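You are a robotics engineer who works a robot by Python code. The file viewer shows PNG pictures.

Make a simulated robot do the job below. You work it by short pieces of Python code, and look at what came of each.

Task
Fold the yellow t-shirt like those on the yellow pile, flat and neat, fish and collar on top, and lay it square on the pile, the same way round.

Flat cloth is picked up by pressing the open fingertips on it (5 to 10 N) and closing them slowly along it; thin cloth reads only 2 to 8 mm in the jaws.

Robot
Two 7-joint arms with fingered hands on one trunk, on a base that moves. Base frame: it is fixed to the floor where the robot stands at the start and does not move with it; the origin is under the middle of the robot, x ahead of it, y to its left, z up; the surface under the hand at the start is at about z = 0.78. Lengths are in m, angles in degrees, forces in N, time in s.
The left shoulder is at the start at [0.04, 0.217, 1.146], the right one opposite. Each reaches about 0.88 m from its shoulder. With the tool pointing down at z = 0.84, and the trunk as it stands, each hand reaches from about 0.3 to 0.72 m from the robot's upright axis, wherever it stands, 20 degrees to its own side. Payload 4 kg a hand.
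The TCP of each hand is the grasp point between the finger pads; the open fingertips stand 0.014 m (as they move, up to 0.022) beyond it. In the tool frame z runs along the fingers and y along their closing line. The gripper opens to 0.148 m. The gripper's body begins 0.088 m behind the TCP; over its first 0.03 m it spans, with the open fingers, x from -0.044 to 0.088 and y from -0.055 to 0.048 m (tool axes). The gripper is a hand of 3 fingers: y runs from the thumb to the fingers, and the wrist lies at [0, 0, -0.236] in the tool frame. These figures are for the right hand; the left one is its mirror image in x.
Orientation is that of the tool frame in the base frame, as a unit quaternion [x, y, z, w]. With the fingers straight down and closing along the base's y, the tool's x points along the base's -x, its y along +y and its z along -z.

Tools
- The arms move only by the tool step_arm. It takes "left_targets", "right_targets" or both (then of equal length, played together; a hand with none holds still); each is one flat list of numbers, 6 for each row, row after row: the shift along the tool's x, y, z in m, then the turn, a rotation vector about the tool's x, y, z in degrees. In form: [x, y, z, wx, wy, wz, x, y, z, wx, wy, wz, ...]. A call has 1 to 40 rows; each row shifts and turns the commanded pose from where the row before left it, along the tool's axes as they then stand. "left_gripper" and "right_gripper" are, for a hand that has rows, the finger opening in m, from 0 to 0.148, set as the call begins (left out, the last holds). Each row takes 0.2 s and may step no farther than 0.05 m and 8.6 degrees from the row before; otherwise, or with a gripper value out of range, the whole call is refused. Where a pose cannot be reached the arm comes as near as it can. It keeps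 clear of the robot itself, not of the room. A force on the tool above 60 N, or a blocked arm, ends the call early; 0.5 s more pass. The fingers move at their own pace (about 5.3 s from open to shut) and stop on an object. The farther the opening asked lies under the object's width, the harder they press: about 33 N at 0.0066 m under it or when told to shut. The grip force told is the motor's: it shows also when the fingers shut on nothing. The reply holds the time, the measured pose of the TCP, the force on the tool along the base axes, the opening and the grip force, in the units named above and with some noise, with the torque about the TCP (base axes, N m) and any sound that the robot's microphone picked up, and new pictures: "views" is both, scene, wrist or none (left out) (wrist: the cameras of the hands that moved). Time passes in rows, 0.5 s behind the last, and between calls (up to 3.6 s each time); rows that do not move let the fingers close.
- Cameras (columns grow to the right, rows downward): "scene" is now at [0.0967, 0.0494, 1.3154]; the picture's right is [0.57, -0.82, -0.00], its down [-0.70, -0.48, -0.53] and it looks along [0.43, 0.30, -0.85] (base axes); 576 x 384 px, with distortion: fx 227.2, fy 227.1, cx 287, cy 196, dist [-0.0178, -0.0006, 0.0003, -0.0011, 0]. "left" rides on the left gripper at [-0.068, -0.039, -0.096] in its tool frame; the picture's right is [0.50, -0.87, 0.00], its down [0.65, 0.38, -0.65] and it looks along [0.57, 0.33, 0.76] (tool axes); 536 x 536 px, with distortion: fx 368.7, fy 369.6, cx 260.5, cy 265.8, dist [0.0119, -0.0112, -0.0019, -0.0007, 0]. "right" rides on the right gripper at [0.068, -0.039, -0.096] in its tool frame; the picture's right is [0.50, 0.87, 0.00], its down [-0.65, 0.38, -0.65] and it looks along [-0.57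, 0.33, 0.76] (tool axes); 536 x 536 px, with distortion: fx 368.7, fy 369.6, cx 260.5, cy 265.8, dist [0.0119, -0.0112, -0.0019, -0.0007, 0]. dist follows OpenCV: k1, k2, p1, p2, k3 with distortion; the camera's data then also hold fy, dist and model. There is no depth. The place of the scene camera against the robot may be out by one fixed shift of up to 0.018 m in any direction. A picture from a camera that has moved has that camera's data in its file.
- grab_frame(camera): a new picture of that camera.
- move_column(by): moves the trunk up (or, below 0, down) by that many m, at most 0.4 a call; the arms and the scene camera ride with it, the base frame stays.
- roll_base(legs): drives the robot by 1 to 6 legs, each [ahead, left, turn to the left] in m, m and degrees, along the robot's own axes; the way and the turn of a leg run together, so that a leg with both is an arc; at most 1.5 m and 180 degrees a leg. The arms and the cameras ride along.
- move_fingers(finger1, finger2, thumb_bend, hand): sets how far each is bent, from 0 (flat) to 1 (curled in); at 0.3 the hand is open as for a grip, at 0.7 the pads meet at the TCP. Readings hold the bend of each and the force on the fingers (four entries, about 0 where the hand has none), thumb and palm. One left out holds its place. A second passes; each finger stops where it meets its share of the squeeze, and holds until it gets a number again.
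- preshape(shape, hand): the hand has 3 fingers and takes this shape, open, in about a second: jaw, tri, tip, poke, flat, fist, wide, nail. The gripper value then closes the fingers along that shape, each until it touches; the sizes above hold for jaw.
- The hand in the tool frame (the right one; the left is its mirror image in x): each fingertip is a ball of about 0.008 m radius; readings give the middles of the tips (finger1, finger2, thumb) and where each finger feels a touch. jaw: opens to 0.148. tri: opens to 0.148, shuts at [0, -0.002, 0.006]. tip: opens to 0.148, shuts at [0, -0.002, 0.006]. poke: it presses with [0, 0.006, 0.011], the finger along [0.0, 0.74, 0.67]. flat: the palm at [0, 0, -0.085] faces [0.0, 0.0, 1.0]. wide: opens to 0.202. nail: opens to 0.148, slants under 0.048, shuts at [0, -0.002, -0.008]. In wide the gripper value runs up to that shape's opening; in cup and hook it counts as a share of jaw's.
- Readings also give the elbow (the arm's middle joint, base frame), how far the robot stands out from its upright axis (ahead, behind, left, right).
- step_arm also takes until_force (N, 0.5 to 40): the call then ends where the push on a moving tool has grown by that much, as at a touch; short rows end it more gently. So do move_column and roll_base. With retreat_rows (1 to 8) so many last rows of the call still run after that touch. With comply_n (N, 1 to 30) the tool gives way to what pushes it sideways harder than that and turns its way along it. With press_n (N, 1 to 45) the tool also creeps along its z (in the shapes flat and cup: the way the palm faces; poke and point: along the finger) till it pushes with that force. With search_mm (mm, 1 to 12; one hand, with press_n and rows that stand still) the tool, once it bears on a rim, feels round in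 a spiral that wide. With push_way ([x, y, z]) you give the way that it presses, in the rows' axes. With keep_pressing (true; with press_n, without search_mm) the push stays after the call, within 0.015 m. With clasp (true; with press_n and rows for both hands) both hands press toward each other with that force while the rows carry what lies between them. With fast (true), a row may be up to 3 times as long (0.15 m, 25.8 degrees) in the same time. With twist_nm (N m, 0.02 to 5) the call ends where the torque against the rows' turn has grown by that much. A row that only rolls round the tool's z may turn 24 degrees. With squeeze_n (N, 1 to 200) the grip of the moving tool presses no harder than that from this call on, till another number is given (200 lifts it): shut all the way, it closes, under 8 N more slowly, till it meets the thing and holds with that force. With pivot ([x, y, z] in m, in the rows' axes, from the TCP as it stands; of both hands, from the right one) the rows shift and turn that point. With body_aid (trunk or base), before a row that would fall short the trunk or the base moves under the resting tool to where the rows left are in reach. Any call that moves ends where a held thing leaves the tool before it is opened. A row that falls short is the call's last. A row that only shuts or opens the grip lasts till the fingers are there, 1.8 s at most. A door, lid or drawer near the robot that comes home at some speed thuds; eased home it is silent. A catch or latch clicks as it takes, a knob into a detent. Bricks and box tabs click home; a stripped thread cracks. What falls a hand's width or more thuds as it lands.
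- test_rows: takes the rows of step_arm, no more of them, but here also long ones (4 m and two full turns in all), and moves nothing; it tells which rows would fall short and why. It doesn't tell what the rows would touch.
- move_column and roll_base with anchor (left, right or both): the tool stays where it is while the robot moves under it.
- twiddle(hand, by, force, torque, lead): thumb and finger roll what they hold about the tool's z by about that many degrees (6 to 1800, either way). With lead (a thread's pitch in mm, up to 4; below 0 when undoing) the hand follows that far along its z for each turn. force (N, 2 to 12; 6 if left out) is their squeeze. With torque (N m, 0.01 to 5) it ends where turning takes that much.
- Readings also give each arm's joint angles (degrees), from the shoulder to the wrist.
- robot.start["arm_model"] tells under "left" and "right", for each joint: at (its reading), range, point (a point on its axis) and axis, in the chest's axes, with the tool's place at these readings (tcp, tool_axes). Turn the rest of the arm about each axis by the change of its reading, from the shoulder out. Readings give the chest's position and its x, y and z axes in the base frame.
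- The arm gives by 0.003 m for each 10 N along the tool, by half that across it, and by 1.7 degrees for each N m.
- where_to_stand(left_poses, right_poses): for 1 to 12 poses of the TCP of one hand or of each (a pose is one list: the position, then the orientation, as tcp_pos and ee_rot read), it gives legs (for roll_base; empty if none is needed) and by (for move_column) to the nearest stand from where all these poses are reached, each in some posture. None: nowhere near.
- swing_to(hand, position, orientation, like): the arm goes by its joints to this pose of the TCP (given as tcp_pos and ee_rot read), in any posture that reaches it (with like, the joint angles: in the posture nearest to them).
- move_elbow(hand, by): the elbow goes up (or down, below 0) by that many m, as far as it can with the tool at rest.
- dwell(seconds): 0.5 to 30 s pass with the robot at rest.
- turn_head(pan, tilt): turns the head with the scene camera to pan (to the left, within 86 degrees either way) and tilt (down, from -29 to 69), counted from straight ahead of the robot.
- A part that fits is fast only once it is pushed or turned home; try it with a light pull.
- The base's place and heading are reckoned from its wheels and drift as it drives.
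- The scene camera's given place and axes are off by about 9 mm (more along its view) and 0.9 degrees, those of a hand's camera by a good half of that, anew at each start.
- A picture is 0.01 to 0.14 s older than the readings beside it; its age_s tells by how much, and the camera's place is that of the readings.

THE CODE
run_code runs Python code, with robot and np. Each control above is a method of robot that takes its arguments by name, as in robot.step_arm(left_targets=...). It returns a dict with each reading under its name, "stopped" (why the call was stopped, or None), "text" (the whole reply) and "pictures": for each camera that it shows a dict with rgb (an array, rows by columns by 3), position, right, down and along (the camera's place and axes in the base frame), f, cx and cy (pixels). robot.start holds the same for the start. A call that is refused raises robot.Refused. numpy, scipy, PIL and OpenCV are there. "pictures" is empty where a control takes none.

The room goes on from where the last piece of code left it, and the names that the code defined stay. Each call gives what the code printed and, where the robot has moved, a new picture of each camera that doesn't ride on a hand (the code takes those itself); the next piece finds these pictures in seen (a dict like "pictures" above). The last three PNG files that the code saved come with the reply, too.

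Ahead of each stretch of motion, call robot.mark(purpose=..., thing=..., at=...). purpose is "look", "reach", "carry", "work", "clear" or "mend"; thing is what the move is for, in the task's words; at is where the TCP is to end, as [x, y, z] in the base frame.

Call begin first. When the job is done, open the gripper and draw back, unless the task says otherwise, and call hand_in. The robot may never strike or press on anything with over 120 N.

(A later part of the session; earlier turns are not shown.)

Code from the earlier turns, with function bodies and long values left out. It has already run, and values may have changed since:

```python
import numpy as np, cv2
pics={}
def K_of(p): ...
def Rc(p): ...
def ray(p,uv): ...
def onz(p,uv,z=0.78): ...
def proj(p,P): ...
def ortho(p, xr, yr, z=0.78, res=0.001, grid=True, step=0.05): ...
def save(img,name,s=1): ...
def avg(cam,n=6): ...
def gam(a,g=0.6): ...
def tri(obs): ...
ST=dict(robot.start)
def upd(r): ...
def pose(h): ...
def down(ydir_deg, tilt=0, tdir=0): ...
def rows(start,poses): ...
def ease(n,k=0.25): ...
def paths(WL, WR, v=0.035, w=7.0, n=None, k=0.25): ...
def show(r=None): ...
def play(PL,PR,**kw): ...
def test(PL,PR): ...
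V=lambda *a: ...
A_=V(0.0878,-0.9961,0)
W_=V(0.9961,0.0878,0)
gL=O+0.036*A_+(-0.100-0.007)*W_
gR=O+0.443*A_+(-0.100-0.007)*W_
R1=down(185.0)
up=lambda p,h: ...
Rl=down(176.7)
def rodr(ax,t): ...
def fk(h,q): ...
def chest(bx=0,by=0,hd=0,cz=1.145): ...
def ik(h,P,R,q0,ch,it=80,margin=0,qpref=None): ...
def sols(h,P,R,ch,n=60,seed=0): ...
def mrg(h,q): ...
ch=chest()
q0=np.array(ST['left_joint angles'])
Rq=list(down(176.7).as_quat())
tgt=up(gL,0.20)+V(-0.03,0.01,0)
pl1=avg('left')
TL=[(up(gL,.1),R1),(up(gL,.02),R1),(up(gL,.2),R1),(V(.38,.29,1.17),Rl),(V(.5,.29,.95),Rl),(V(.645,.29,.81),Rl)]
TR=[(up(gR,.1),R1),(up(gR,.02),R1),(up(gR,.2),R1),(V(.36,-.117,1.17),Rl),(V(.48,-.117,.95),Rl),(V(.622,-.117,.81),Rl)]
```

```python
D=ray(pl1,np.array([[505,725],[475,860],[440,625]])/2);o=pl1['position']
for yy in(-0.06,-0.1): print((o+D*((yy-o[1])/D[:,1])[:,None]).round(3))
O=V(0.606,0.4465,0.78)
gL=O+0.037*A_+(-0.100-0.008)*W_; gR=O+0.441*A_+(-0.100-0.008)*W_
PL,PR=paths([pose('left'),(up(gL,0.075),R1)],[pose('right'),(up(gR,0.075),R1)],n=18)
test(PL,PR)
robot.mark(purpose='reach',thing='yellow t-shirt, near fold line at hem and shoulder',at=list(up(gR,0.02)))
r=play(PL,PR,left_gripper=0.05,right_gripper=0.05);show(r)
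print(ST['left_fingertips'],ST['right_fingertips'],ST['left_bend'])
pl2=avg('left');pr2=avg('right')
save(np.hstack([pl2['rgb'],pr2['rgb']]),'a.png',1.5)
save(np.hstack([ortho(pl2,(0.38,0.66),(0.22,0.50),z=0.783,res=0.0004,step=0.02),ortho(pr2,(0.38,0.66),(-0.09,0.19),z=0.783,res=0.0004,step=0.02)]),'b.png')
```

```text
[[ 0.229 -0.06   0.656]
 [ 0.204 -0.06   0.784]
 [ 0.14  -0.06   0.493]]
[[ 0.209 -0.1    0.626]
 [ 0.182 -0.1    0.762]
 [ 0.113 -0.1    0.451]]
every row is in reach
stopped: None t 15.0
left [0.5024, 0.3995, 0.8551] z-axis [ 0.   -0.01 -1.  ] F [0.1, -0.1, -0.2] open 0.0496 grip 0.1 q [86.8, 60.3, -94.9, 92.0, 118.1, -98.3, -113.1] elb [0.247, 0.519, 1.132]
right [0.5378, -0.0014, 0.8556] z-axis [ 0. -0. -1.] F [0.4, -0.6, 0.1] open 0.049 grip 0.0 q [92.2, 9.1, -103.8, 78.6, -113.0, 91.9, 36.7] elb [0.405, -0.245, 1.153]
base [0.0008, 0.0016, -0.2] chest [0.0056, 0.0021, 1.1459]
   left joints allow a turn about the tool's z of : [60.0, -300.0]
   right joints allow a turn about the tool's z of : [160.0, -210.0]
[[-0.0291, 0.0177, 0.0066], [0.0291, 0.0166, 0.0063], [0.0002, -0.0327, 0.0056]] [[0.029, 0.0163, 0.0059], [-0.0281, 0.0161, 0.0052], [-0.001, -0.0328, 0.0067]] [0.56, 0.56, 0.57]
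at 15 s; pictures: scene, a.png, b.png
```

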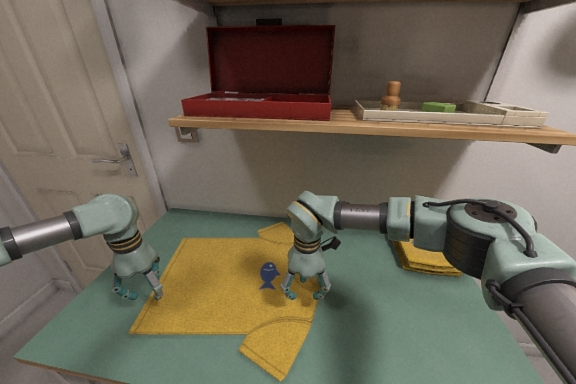

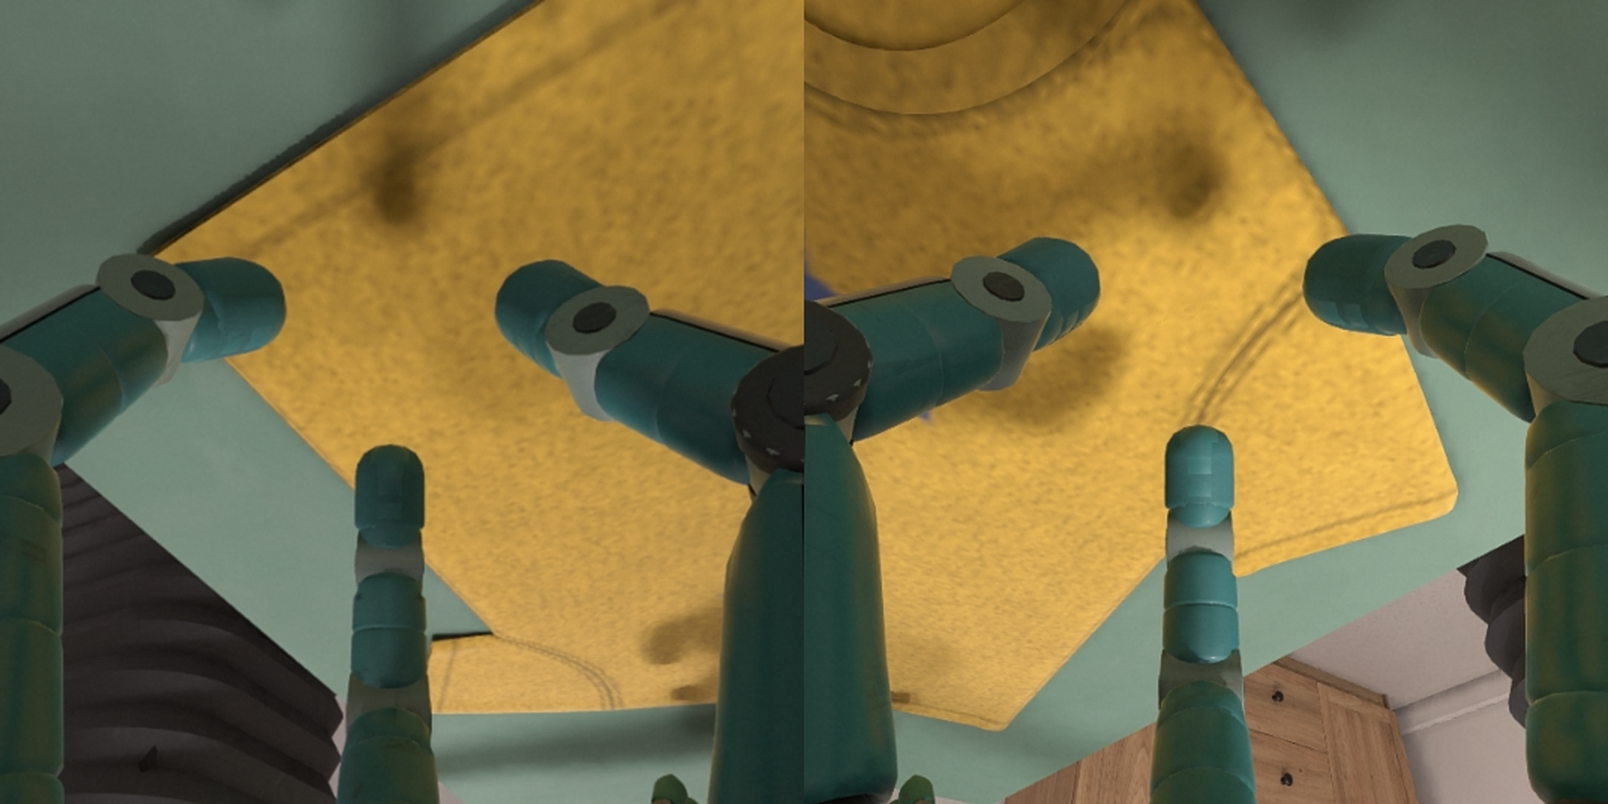

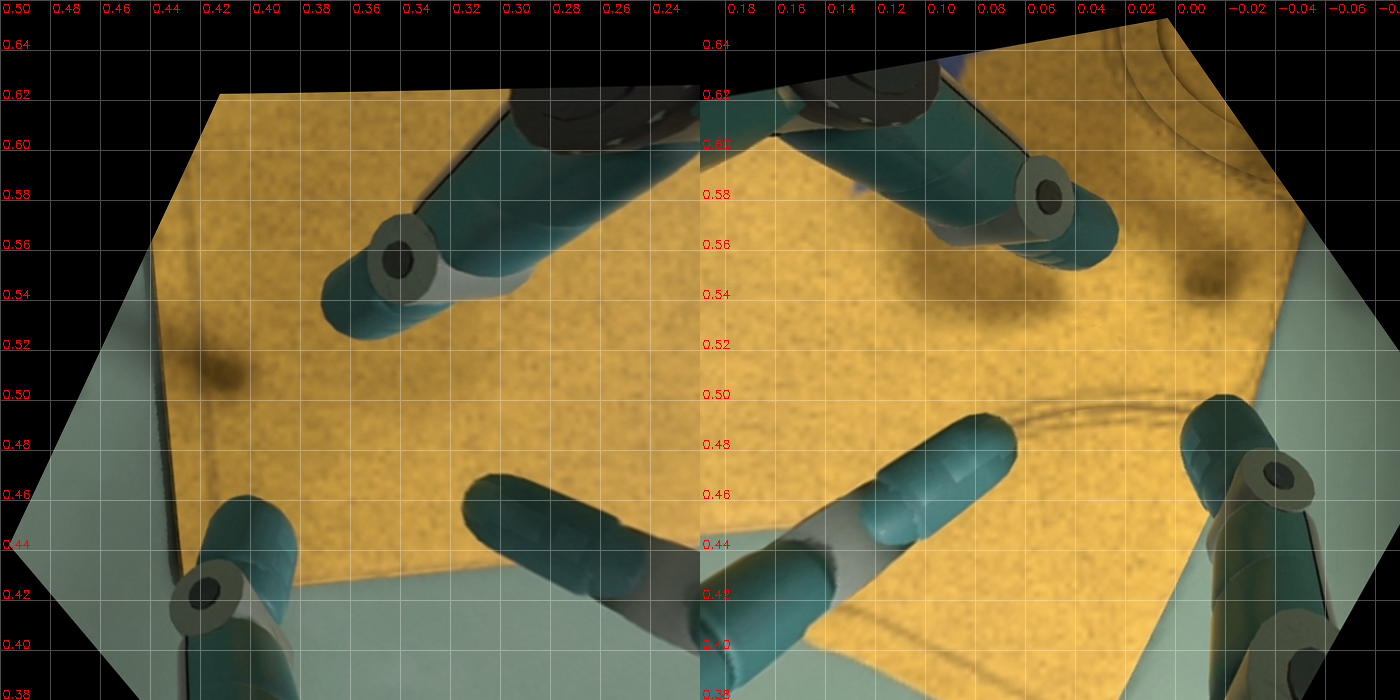

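```python
def overlay(p,h,s=3,crop=(120,380,100,440)):
    P,R=pose(h);T=R.apply(np.array(ST[h+'_fingertips']))+P
    uv=proj(p,T);im=cv2.resize(p['rgb'],None,fx=s,fy=s,interpolation=cv2.INTER_CUBIC)
    for t,(u,v) in zip(T,uv):
        d=(t-p['position'])@p['along'];cv2.circle(im,(int((u+.5)*s),int((v+.5)*s)),int(0.008/d*p['f']*s),(255,0,0),1)
    print(h,uv.round(1))
    return im[crop[0]*s:crop[1]*s,crop[2]*s:crop[3]*s]
save(np.vstack([overlay(pl2,'left'),overlay(pr2,'right')]),'a.png')
```

```text
left [[165.7 200.9]
 [259.7 307.9]
 [348.  203.2]]
right [[349.5 198.4]
 [259.2 306.6]
 [169.2 201. ]]
at 15 s; pictures: a.png
```

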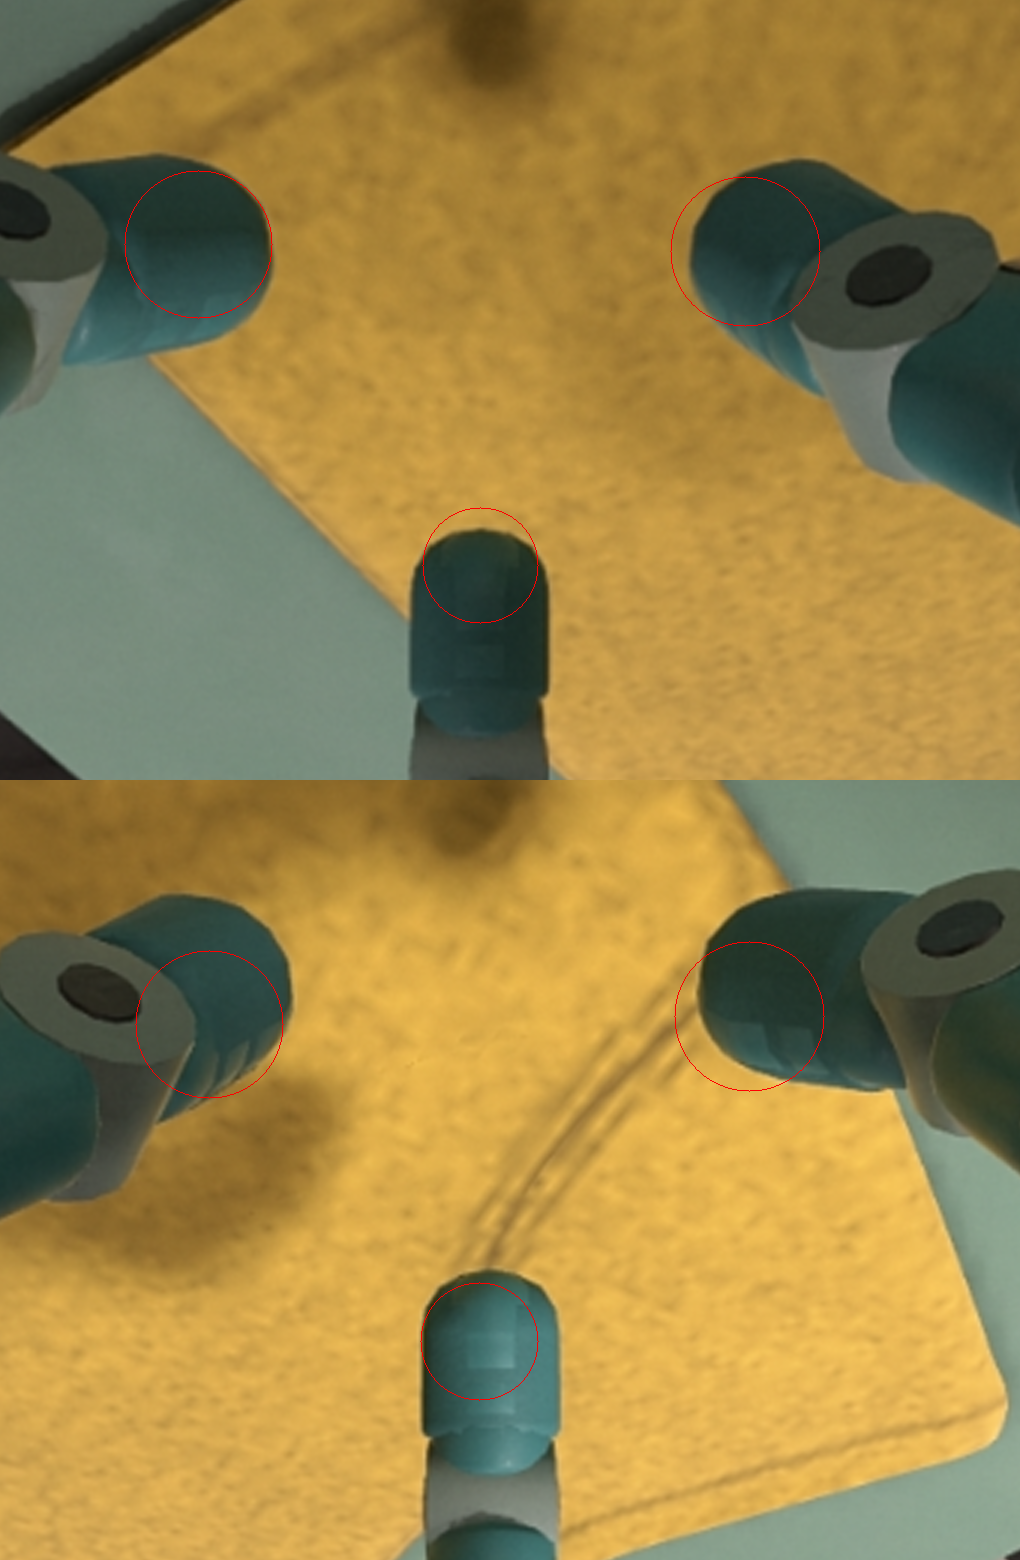

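```python
gR=gR+V(0,0.004,0)
PL,PR=paths([pose('left'),(up(gL,0.022),R1)],[pose('right'),(up(gR,0.022),R1)],n=4)
r=play(PL,PR);show(r)
Z=lambda n:[0.0]*(6*n)
r=upd(robot.step_arm(left_targets=Z(5),right_targets=Z(5),press_n=7));show(r)
print(r['text'])
```

```text
stopped: None t 17.0
left [0.501, 0.3999, 0.8025] z-axis [ 0.  0. -1.] F [0.6, -0.2, 0.1] open 0.0496 grip 0.1 q [82.2, 59.0, -97.3, 90.1, 112.1, -90.4, -116.3] elb [0.251, 0.514, 1.111]
right [0.5364, 0.0006, 0.8031] z-axis [ 0. -0. -1.] F [-0.1, -0.3, 0.0] open 0.049 grip 0.1 q [87.1, 8.0, -105.3, 76.3, -115.3, 87.9, 37.6] elb [0.405, -0.239, 1.118]
base [0.0008, 0.0016, -0.2] chest [0.0055, 0.002, 1.1434]
   left joints allow a turn about the tool's z of : [60.0, -300.0]
   right joints allow a turn about the tool's z of : [160.0, -210.0]
stopped: None t 18.7
left [0.5014, 0.3996, 0.7965] z-axis [ 0.  0. -1.] F [-0.8, 0.7, 8.4] open 0.0503 grip 0.1 q [81.2, 58.4, -97.1, 89.0, 111.5, -89.6, -117.1] elb [0.253, 0.512, 1.107]
right [0.536, 0.0004, 0.7954] z-axis [-0.    0.01 -1.  ] F [-0.2, -1.4, 8.5] open 0.0507 grip 0.1 q [86.0, 7.8, -105.3, 74.9, -115.1, 87.3, 37.1] elb [0.404, -0.237, 1.111]
base [0.0008, 0.0016, -0.2] chest [0.0034, 0.0013, 1.1435]
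   left_mean force : [-0.16, 0.4, 4.6]
   right_mean force : [-0.08, -0.45, 4.37]
   left joints allow a turn about the tool's z of : [50.0, -300.0]
   right joints allow a turn about the tool's z of : [160.0, -210.0]
time: 18.7
left_tcp_pos: [0.5014, 0.3996, 0.7965]
left_ee_rot: [0.737, -0.676, -0.001, -0.002]
left_contact_force: [-0.8, 0.7, 8.4]
left_mean force: [-0.16, 0.4, 4.6]
left_torque: [0.0, 0.15, 0.03]
left_opening: 0.0503
left_finger_force: 0.1
left_shape: jaw
left_bend: [0.56, 0.56, 0.57]
left_finger forces: [0.0, 0.1, 0.0, 0.0, 0.0, 0.0]
left_fingertips: [[-0.0291, 0.0177, 0.0066], [0.0291, 0.0166, 0.0063], [0.0002, -0.0327, 0.0056]]
left_joint angles: [81.2, 58.4, -97.1, 89.0, 111.5, -89.6, -117.1]
left_elbow: [0.253, 0.512, 1.107]
right_tcp_pos: [0.536, 0.0004, 0.7954]
right_ee_rot: [0.738, -0.675, -0.003, -0.001]
right_contact_force: [-0.2, -1.4, 8.5]
right_mean force: [-0.08, -0.45, 4.37]
right_torque: [0.15, 0.14, -0.02]
right_opening: 0.0507
right_finger_force: 0.1
right_shape: jaw
right_bend: [0.57, 0.57, 0.56]
right_finger forces: [0.1, 0.0, 0.1, 0.0, 0.0, 0.0]
right_fingertips: [[0.029, 0.0163, 0.0059], [-0.0281, 0.0161, 0.0052], [-0.001, -0.0328, 0.0067]]
right_joint angles: [86.0, 7.8, -105.3, 74.9, -115.1, 87.3, 37.1]
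right_elbow: [0.404, -0.237, 1.111]
left joints allow a turn about the tool's z of: [50.0, -300.0]
right joints allow a turn about the tool's z of: [160.0, -210.0]
trunk travel left (down, up): [-0.317, 0.189]
robot x, y, heading: [0.0008, 0.0016, -0.2]
stands out: [0.61, 0.28, 0.58, 0.31]
chest position: [0.0034, 0.0013, 1.1435]
chest axes: [[1.0, 0.0, -0.0029], [0.0, 1.0, -0.0011], [0.0029, 0.0011, 1.0]]
head pan, tilt: [5.0, 30.0]
at 19 s; pictures: scene
```

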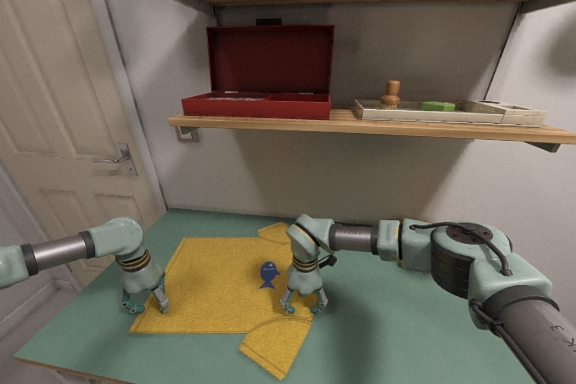

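```python
n=10
Lr=sum([[0.0011 if i<8 else 0,0,0,0,0,0] for i in range(n)],[]);Rr=sum([[-0.0011 if i<8 else 0,0,0,0,0,0] for i in range(n)],[])
r=upd(robot.step_arm(left_targets=Lr,right_targets=Rr,press_n=7,left_gripper=0.0,right_gripper=0.0));show(r)
print(ST['left_fingertips'],ST['right_fingertips'],ST['left_finger forces'],ST['right_finger forces'])
def hands(name='a.png',s=1.5):
    a=avg('left',3);b=avg('right',3);save(np.hstack([a['rgb'],b['rgb']]),name,s);return a,b
pl3,pr3=hands()
```

```text
stopped: None t 21.6
left [0.5032, 0.3913, 0.7968] z-axis [ 0.01  0.   -1.  ] F [0.5, 0.8, 6.5] open 0.0 grip 32.9 q [81.3, 57.9, -97.1, 90.0, 111.2, -89.7, -115.5] elb [0.256, 0.51, 1.107]
right [0.5356, 0.0093, 0.7941] z-axis [-0.  0. -1.] F [0.7, 0.1, 3.2] open 0.0143 grip 32.7 q [85.9, 6.6, -105.3, 74.3, -115.3, 87.3, 37.7] elb [0.405, -0.229, 1.11]
base [0.0008, 0.0016, -0.2] chest [0.0049, 0.0016, 1.1434]
   left_mean force : [0.17, 0.57, 7.02]
   right_mean force : [-0.72, -0.58, 5.62]
   left joints allow a turn about the tool's z of : [60.0, -300.0]
   right joints allow a turn about the tool's z of : [160.0, -210.0]
[[-0.0095, 0.008, 0.0064], [0.0087, 0.0073, 0.0054], [-0.0004, -0.0033, 0.0069]] [[0.0029, 0.0022, 0.0029], [-0.0112, 0.0062, 0.0029], [0.0001, -0.0135, 0.0038]] [0.0, 0.0, 0.1, 0.1, 0.0, 0.1] [0.0, 0.1, 0.0, 0.0, 0.0, 0.0]
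at 22 s; pictures: scene, a.png
```

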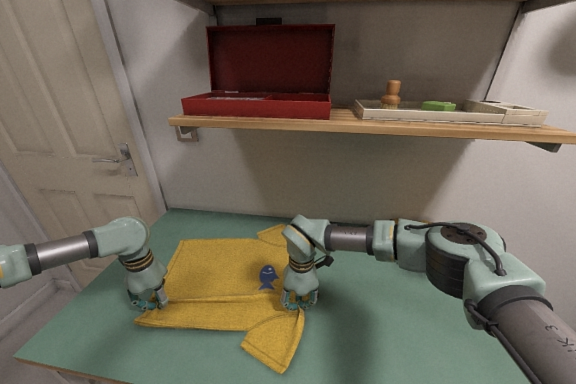

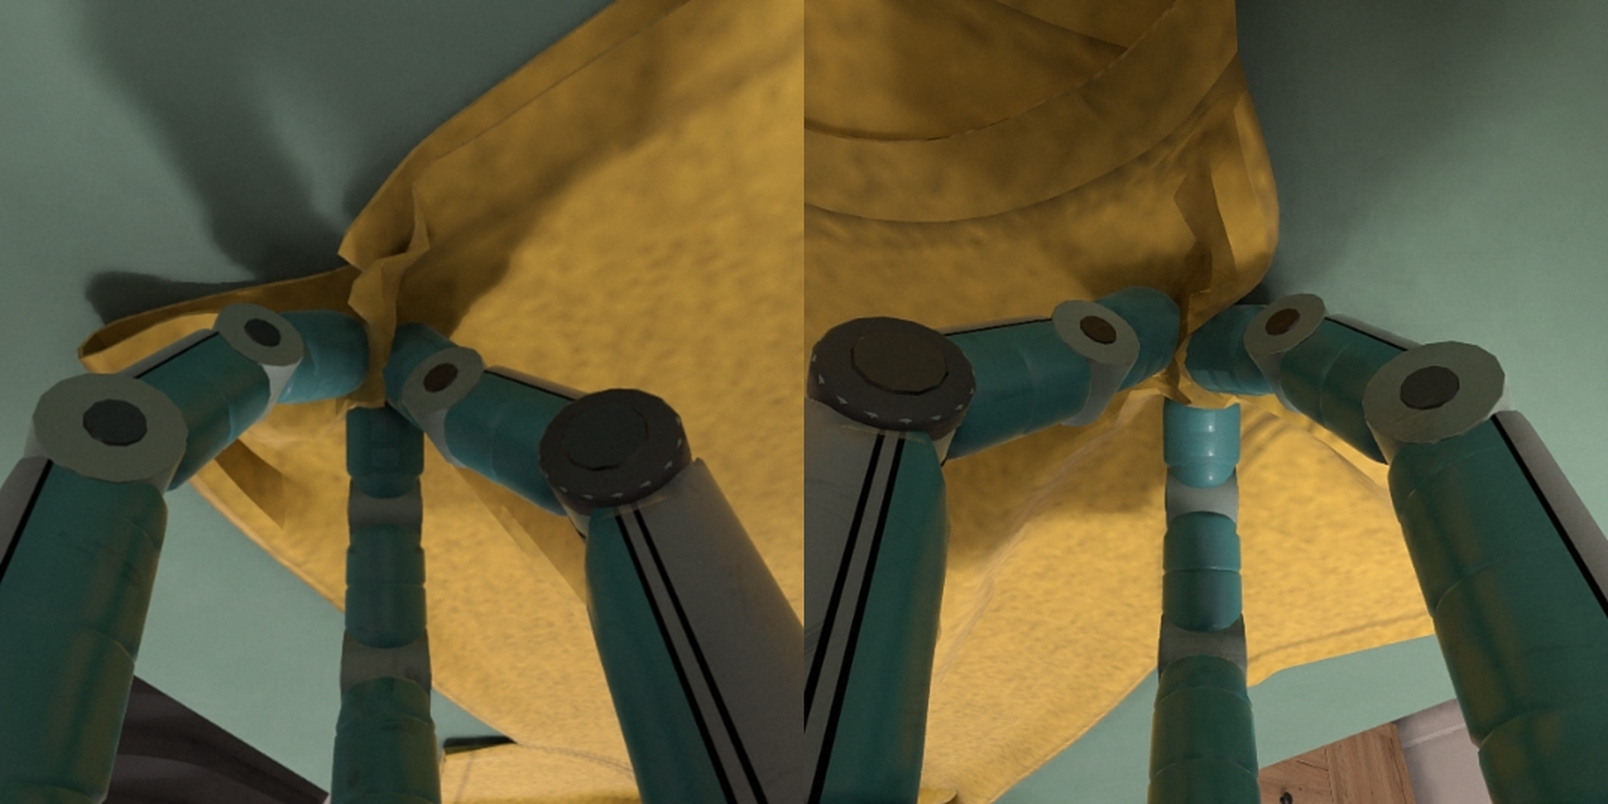

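```python
pL,RL=pose('left');pR,RR=pose('right');DH=np.linalg.norm((pL-pR)[:2]);print(DH)
def pair(c,ang,D=None):
    D=D or DH;d=V(-np.sin(np.radians(ang)),np.cos(np.radians(ang)),0)*D/2;return c+d,c-d
c0=(pL+pR)/2
def sweep(cs,angs,tl,tr,D=None):
    L=[];R=[]
    for c,a,t1,t2 in zip(cs,angs,tl,tr):
        l,r_=pair(c,a,D);L.append((l,down(180+a,*t1)));R.append((r_,down(180+a,*t2)))
    return L,R
for tilt,td in((0,0),(20,-90),(30,-90),(25,-45),(20,0)):
    cs=[V(.50,.18,.93),V(.40,.09,1.07),V(.29,.0,1.17),V(.29,0,1.12),V(.45,0,.97),V(.57,0,.87),V(.655,0,.81)]
    f=[0,.6,1,1,.6,.3,0]
    L,R=sweep(cs,[4.8,2,0,0,0,0,0],[(tilt*k,td) for k in f],[(tilt*k,-td) for k in f])
    print(tilt,td);test(L,R)
```

```text
0.3833715691075696
0 0
left hand would fall short: row 3 (row 3: joint 5 at its end (1 is at the shoulder); short by 0.059 m and 0.0 degrees; another posture of the arm reaches the last pose; with body_aid the robot looks for a place from which the rows are in reach)
20 -90
left hand would fall short: row 3 (row 3: joint 5 at its end (1 is at the shoulder); short by 0.06 m and 3.0 degrees; another posture of the arm reaches the last pose; with body_aid the robot looks for a place from which the rows are in reach)
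30 -90
left hand would fall short: row 3 (row 3: joint 5 at its end (1 is at the shoulder); short by 0.062 m and 4.0 degrees; another posture of the arm reaches the last pose; with body_aid the robot looks for a place from which the rows are in reach)
25 -45
left hand would fall short: row 4 (row 4: joint 4 at its end (1 is at the shoulder); short by 0.006 m and 0.0 degrees; another posture of the arm reaches the last pose; with body_aid the robot looks for a place from which the rows are in reach)
right hand would fall short: row 4 (row 4: joint 4 at its end (1 is at the shoulder); short by 0.008 m and 0.0 degrees; another posture of the arm reaches the last pose; with body_aid the robot looks for a place from which the rows are in reach)
20 0
left hand would fall short: row 4 (row 4: joint 4 at its end (1 is at the shoulder); short by 0.01 m and 0.0 degrees; another posture of the arm reaches the last pose; with body_aid the robot looks for a place from which the rows are in reach)
right hand would fall short: row 4 (row 4: joint 4 at its end (1 is at the shoulder); short by 0.012 m and 0.0 degrees; another posture of the arm reaches the last pose; with body_aid the robot looks for a place from which the rows are in reach)
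at 22 s; pictures: scene
```

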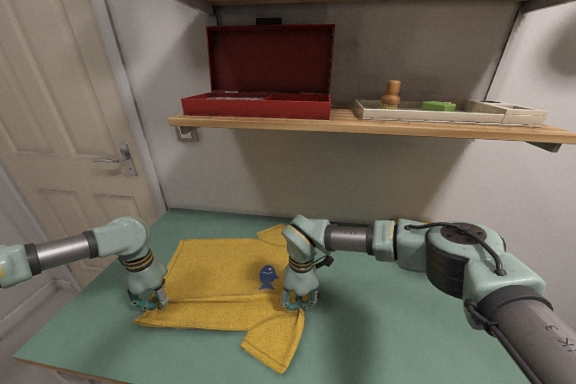

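```python
robot.mark(purpose='work',thing='yellow t-shirt: lift by the fold line to turn it over',at=[0.32,-0.167,1.18])
L,R=sweep([c0+V(0,0,0.04),V(.50,.18,.94)],[4.8,4.5],[(0,0)]*2,[(0,0)]*2,D=DH+0.004)
PL,PR=paths([pose('left')]+L,[pose('right')]+R,v=0.022)
r=play(PL,PR);show(r)
pl4,pr4=hands()
sc=avg('scene',3);save(sc['rgb'][150:384,60:400],'b.png',4)
```

```text
stopped: None t 24.1
left [0.4843, 0.3728, 0.9369] z-axis [-0.01 -0.   -1.  ] F [0.3, -0.6, -0.5] open 0.0 grip 33.3 q [99.8, 60.3, -98.5, 98.9, 129.9, -108.9, -102.0] elb [0.244, 0.519, 1.177]
right [0.515, -0.0125, 0.9385] z-axis [-0.  0. -1.] F [0.2, 0.8, -0.3] open 0.0143 grip 32.7 q [101.0, 12.8, -101.2, 86.7, -108.7, 98.2, 37.4] elb [0.397, -0.2679, 1.21]
base [0.0008, 0.0016, -0.2] chest [0.0054, 0.0018, 1.1459]
   left joints allow a turn about the tool's z of : [100.0, -290.0]
   right joints allow a turn about the tool's z of : [160.0, -210.0]
at 25 s; pictures: scene, a.png, b.png
```

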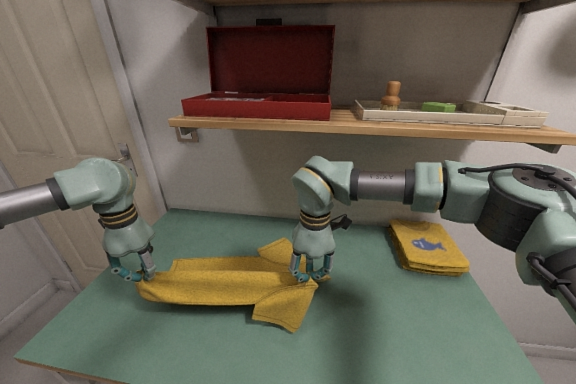

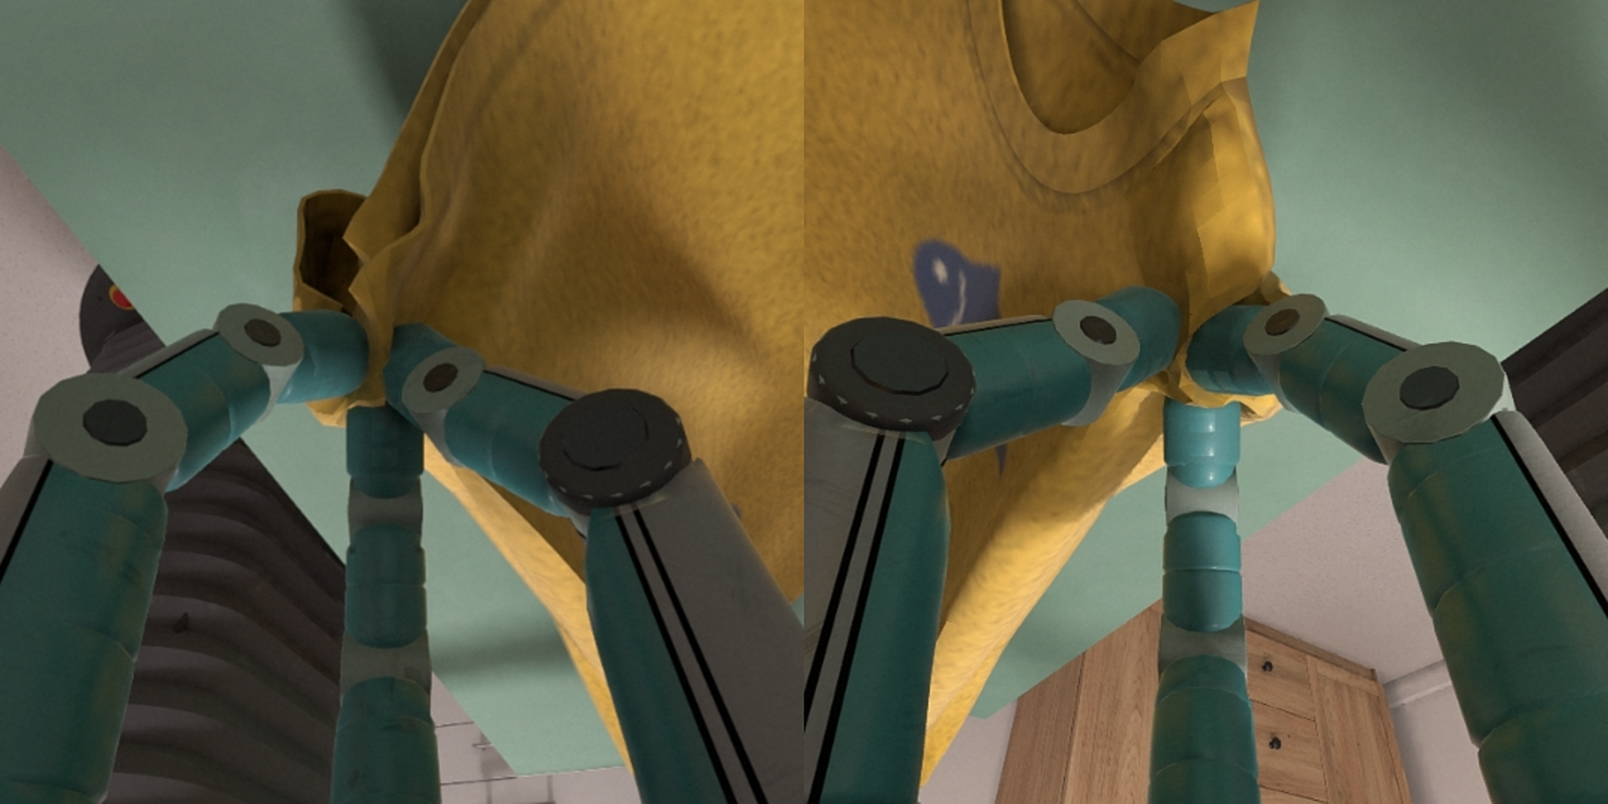

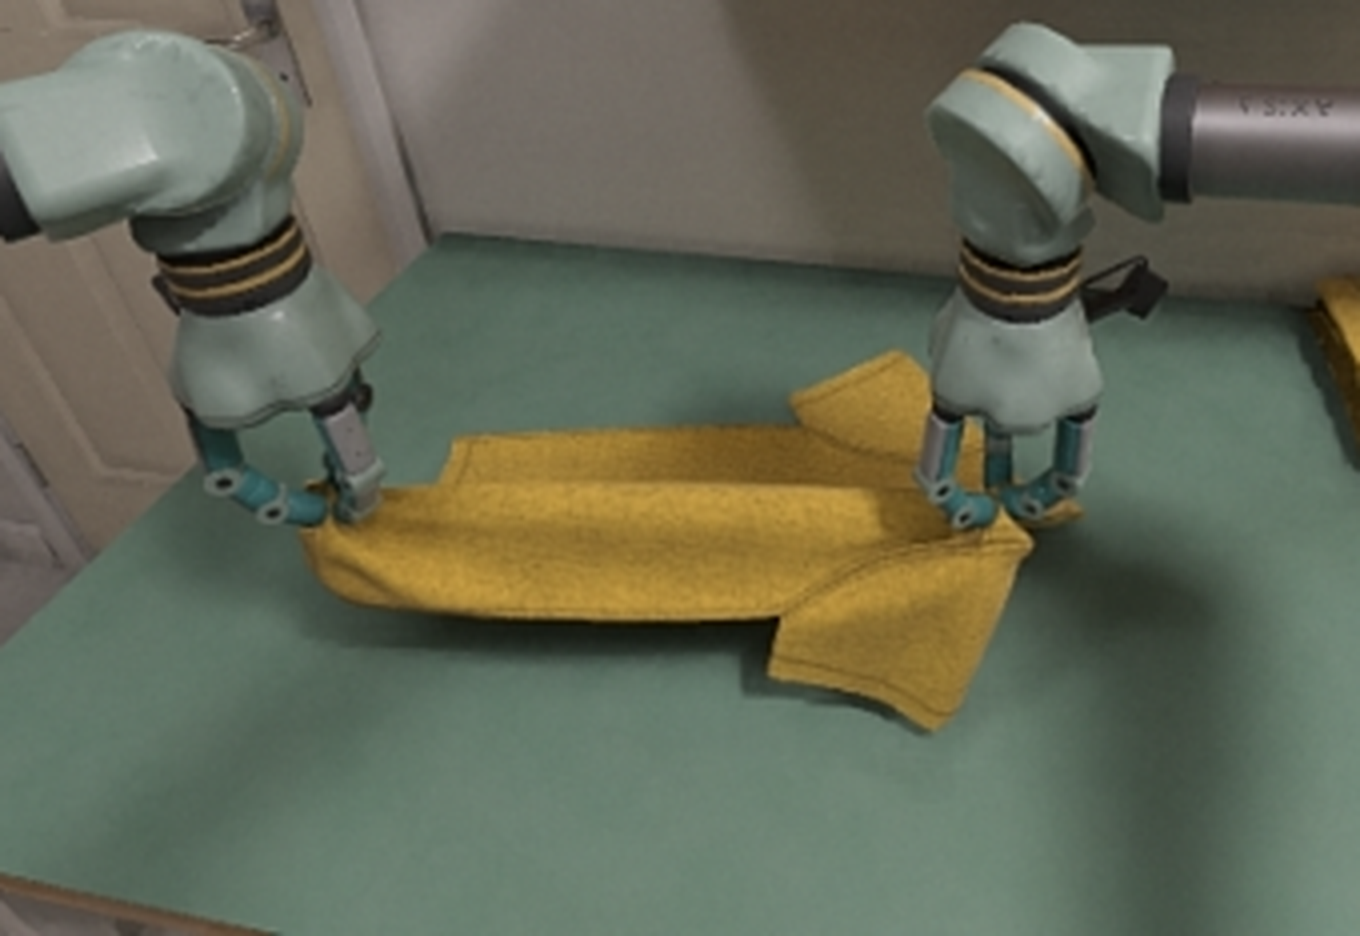

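```python
DH1=DH+0.006
cs=[V(.43,.11,1.06),V(.35,.045,1.15),V(.312,.025,1.18)]
f=[0.45,0.85,1]
L,R=sweep(cs,[2.5,0.5,0],[(20*k,-25) for k in f],[(20*k,25) for k in f],D=DH1)
f2=[1,.6,.3,0]
L2,R2=sweep([V(.315,.025,1.13),V(.45,.025,.98),V(.57,.025,.87),V(.665,.025,.81)],[0]*4,[(20*k,-25) for k in f2],[(20*k,25) for k in f2],D=DH1)
test(L+L2,R+R2)
PL,PR=paths([pose('left')]+L,[pose('right')]+R,v=0.025,k=0.35)
print(len(PL));test(PL,PR)
```

```text
every row is in reach
19
every row is in reach
at 25 s; pictures: scene
```

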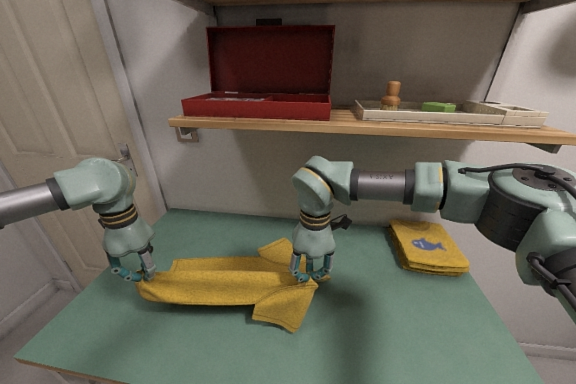

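```python
pics['s3']=avg('scene',4)
r=play(PL,PR);show(r)
r=upd(robot.turn_head(pan=0,tilt=52))
pl5,pr5=hands()
sc=avg('scene',3);save(sc['rgb'],'b.png',2.5)
```

```text
stopped: None t 29.9
left [0.31, 0.22, 1.1793] z-axis [ 0.31 -0.15 -0.94] F [0.2, -1.2, 0.0] open 0.0 grip 33.2 q [142.4, 58.7, -89.3, 132.8, 161.5, -111.0, -65.8] elb [0.171, 0.513, 1.317]
right [0.3112, -0.1691, 1.1804] z-axis [ 0.3   0.14 -0.94] F [0.3, 0.9, -0.8] open 0.0141 grip 33.3 q [132.8, 48.8, -77.2, 132.6, -93.3, 113.3, 52.9] elb [0.228, -0.472, 1.329]
base [0.0008, 0.0016, -0.2] chest [0.0033, 0.0003, 1.1453]
   left joints allow a turn about the tool's z of : [110.0, -260.0]
   right joints allow a turn about the tool's z of : [120.0, -220.0]
at 31 s; pictures: scene, a.png, b.png
```

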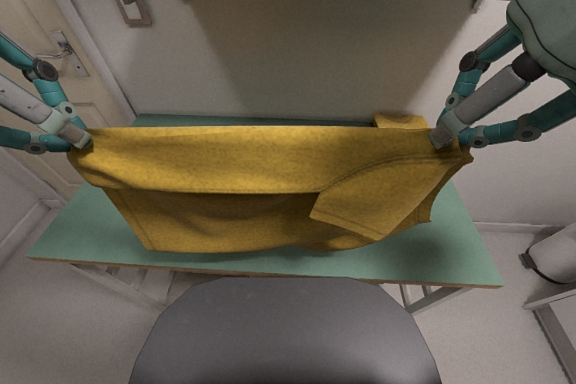

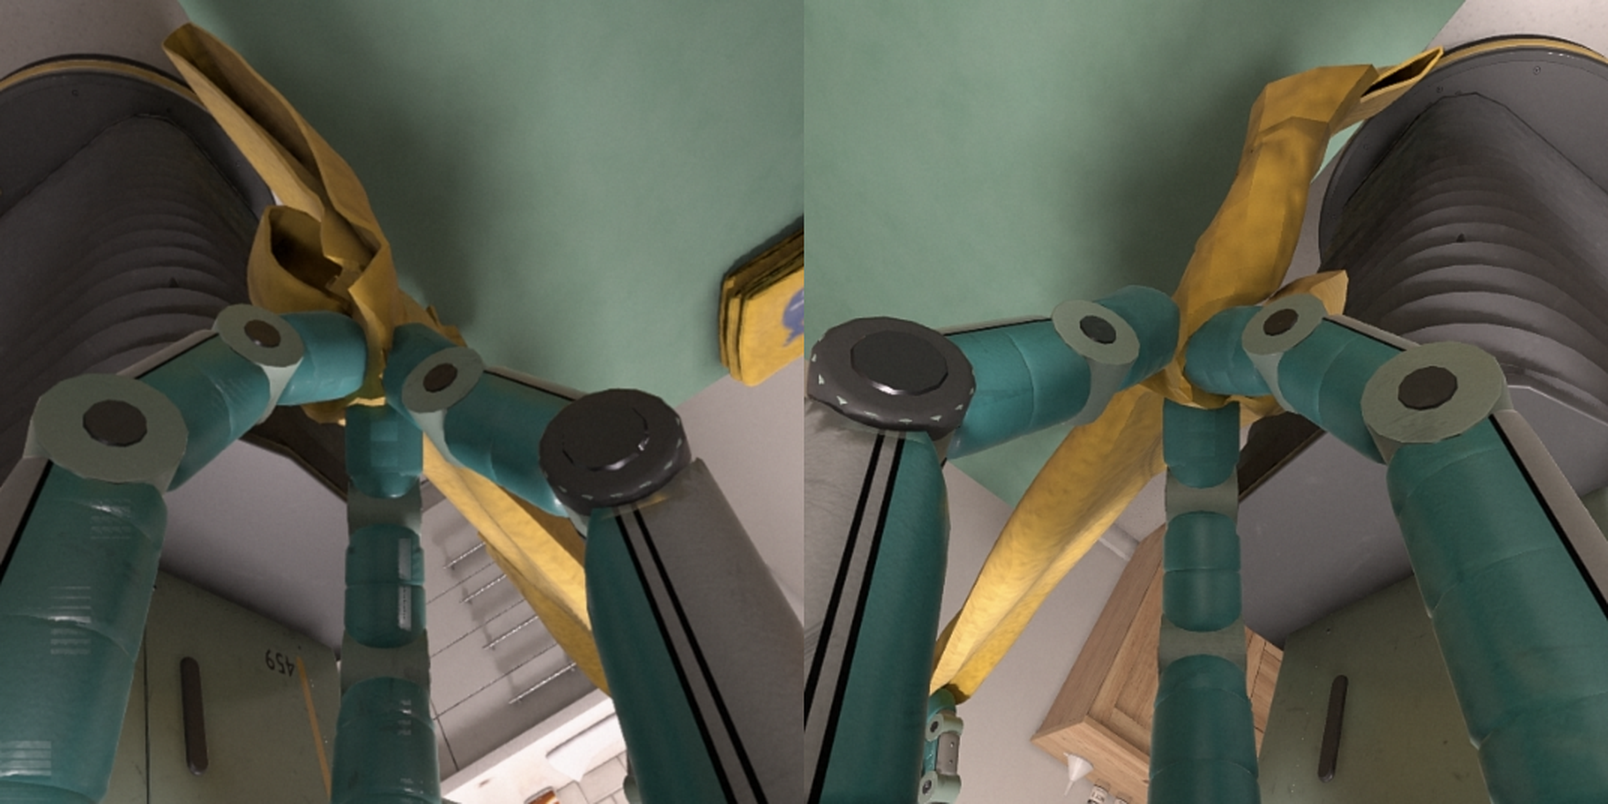

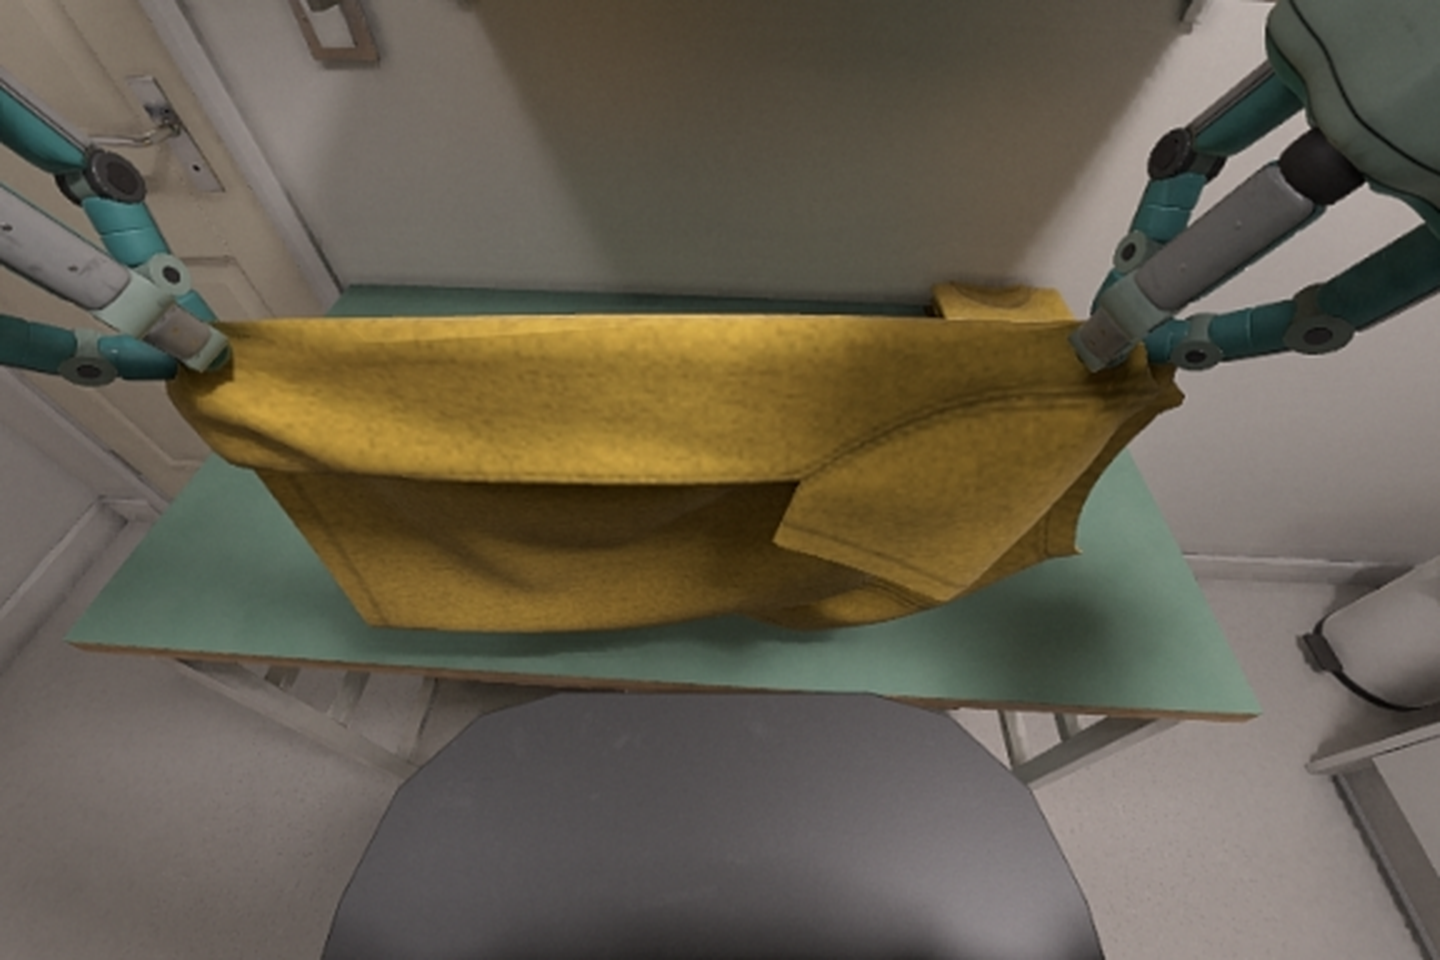

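```python
robot.mark(purpose='work',thing='yellow t-shirt: lay it face down with the first side folded',at=[0.715,-0.169,0.805])
f2=[1,.9,.7]
L2,R2=sweep([V(.313,.025,1.15),V(.345,.025,1.11),V(.44,.025,1.02)],[0]*3,[(20*k,-25) for k in f2],[(20*k,25) for k in f2],D=DH1)
PL,PR=paths([pose('left')]+L2,[pose('right')]+R2,v=0.022,k=0.3)
r=play(PL,PR);show(r)
pl5,pr5=hands()
sc=avg('scene',3);save(sc['rgb'][80:320,100:480],'b.png',3.5)
```

```text
stopped: None t 34.4
left [0.441, 0.2207, 1.0196] z-axis [ 0.23 -0.1  -0.97] F [-0.6, -0.9, 0.3] open 0.0 grip 32.9 q [109.3, 54.4, -93.0, 124.9, 127.2, -101.1, -77.8] elb [0.264, 0.496, 1.223]
right [0.4396, -0.1701, 1.0202] z-axis [ 0.22  0.11 -0.97] F [-0.2, 0.8, -0.1] open 0.0141 grip 32.8 q [110.5, 46.5, -94.5, 124.8, -113.9, 98.3, 48.7] elb [0.297, -0.461, 1.239]
base [0.0008, 0.0016, -0.2] chest [0.0048, 0.0002, 1.1454]
   left joints allow a turn about the tool's z of : [130.0, -270.0]
   right joints allow a turn about the tool's z of : [160.0, -220.0]
at 36 s; pictures: scene, a.png, b.png
```

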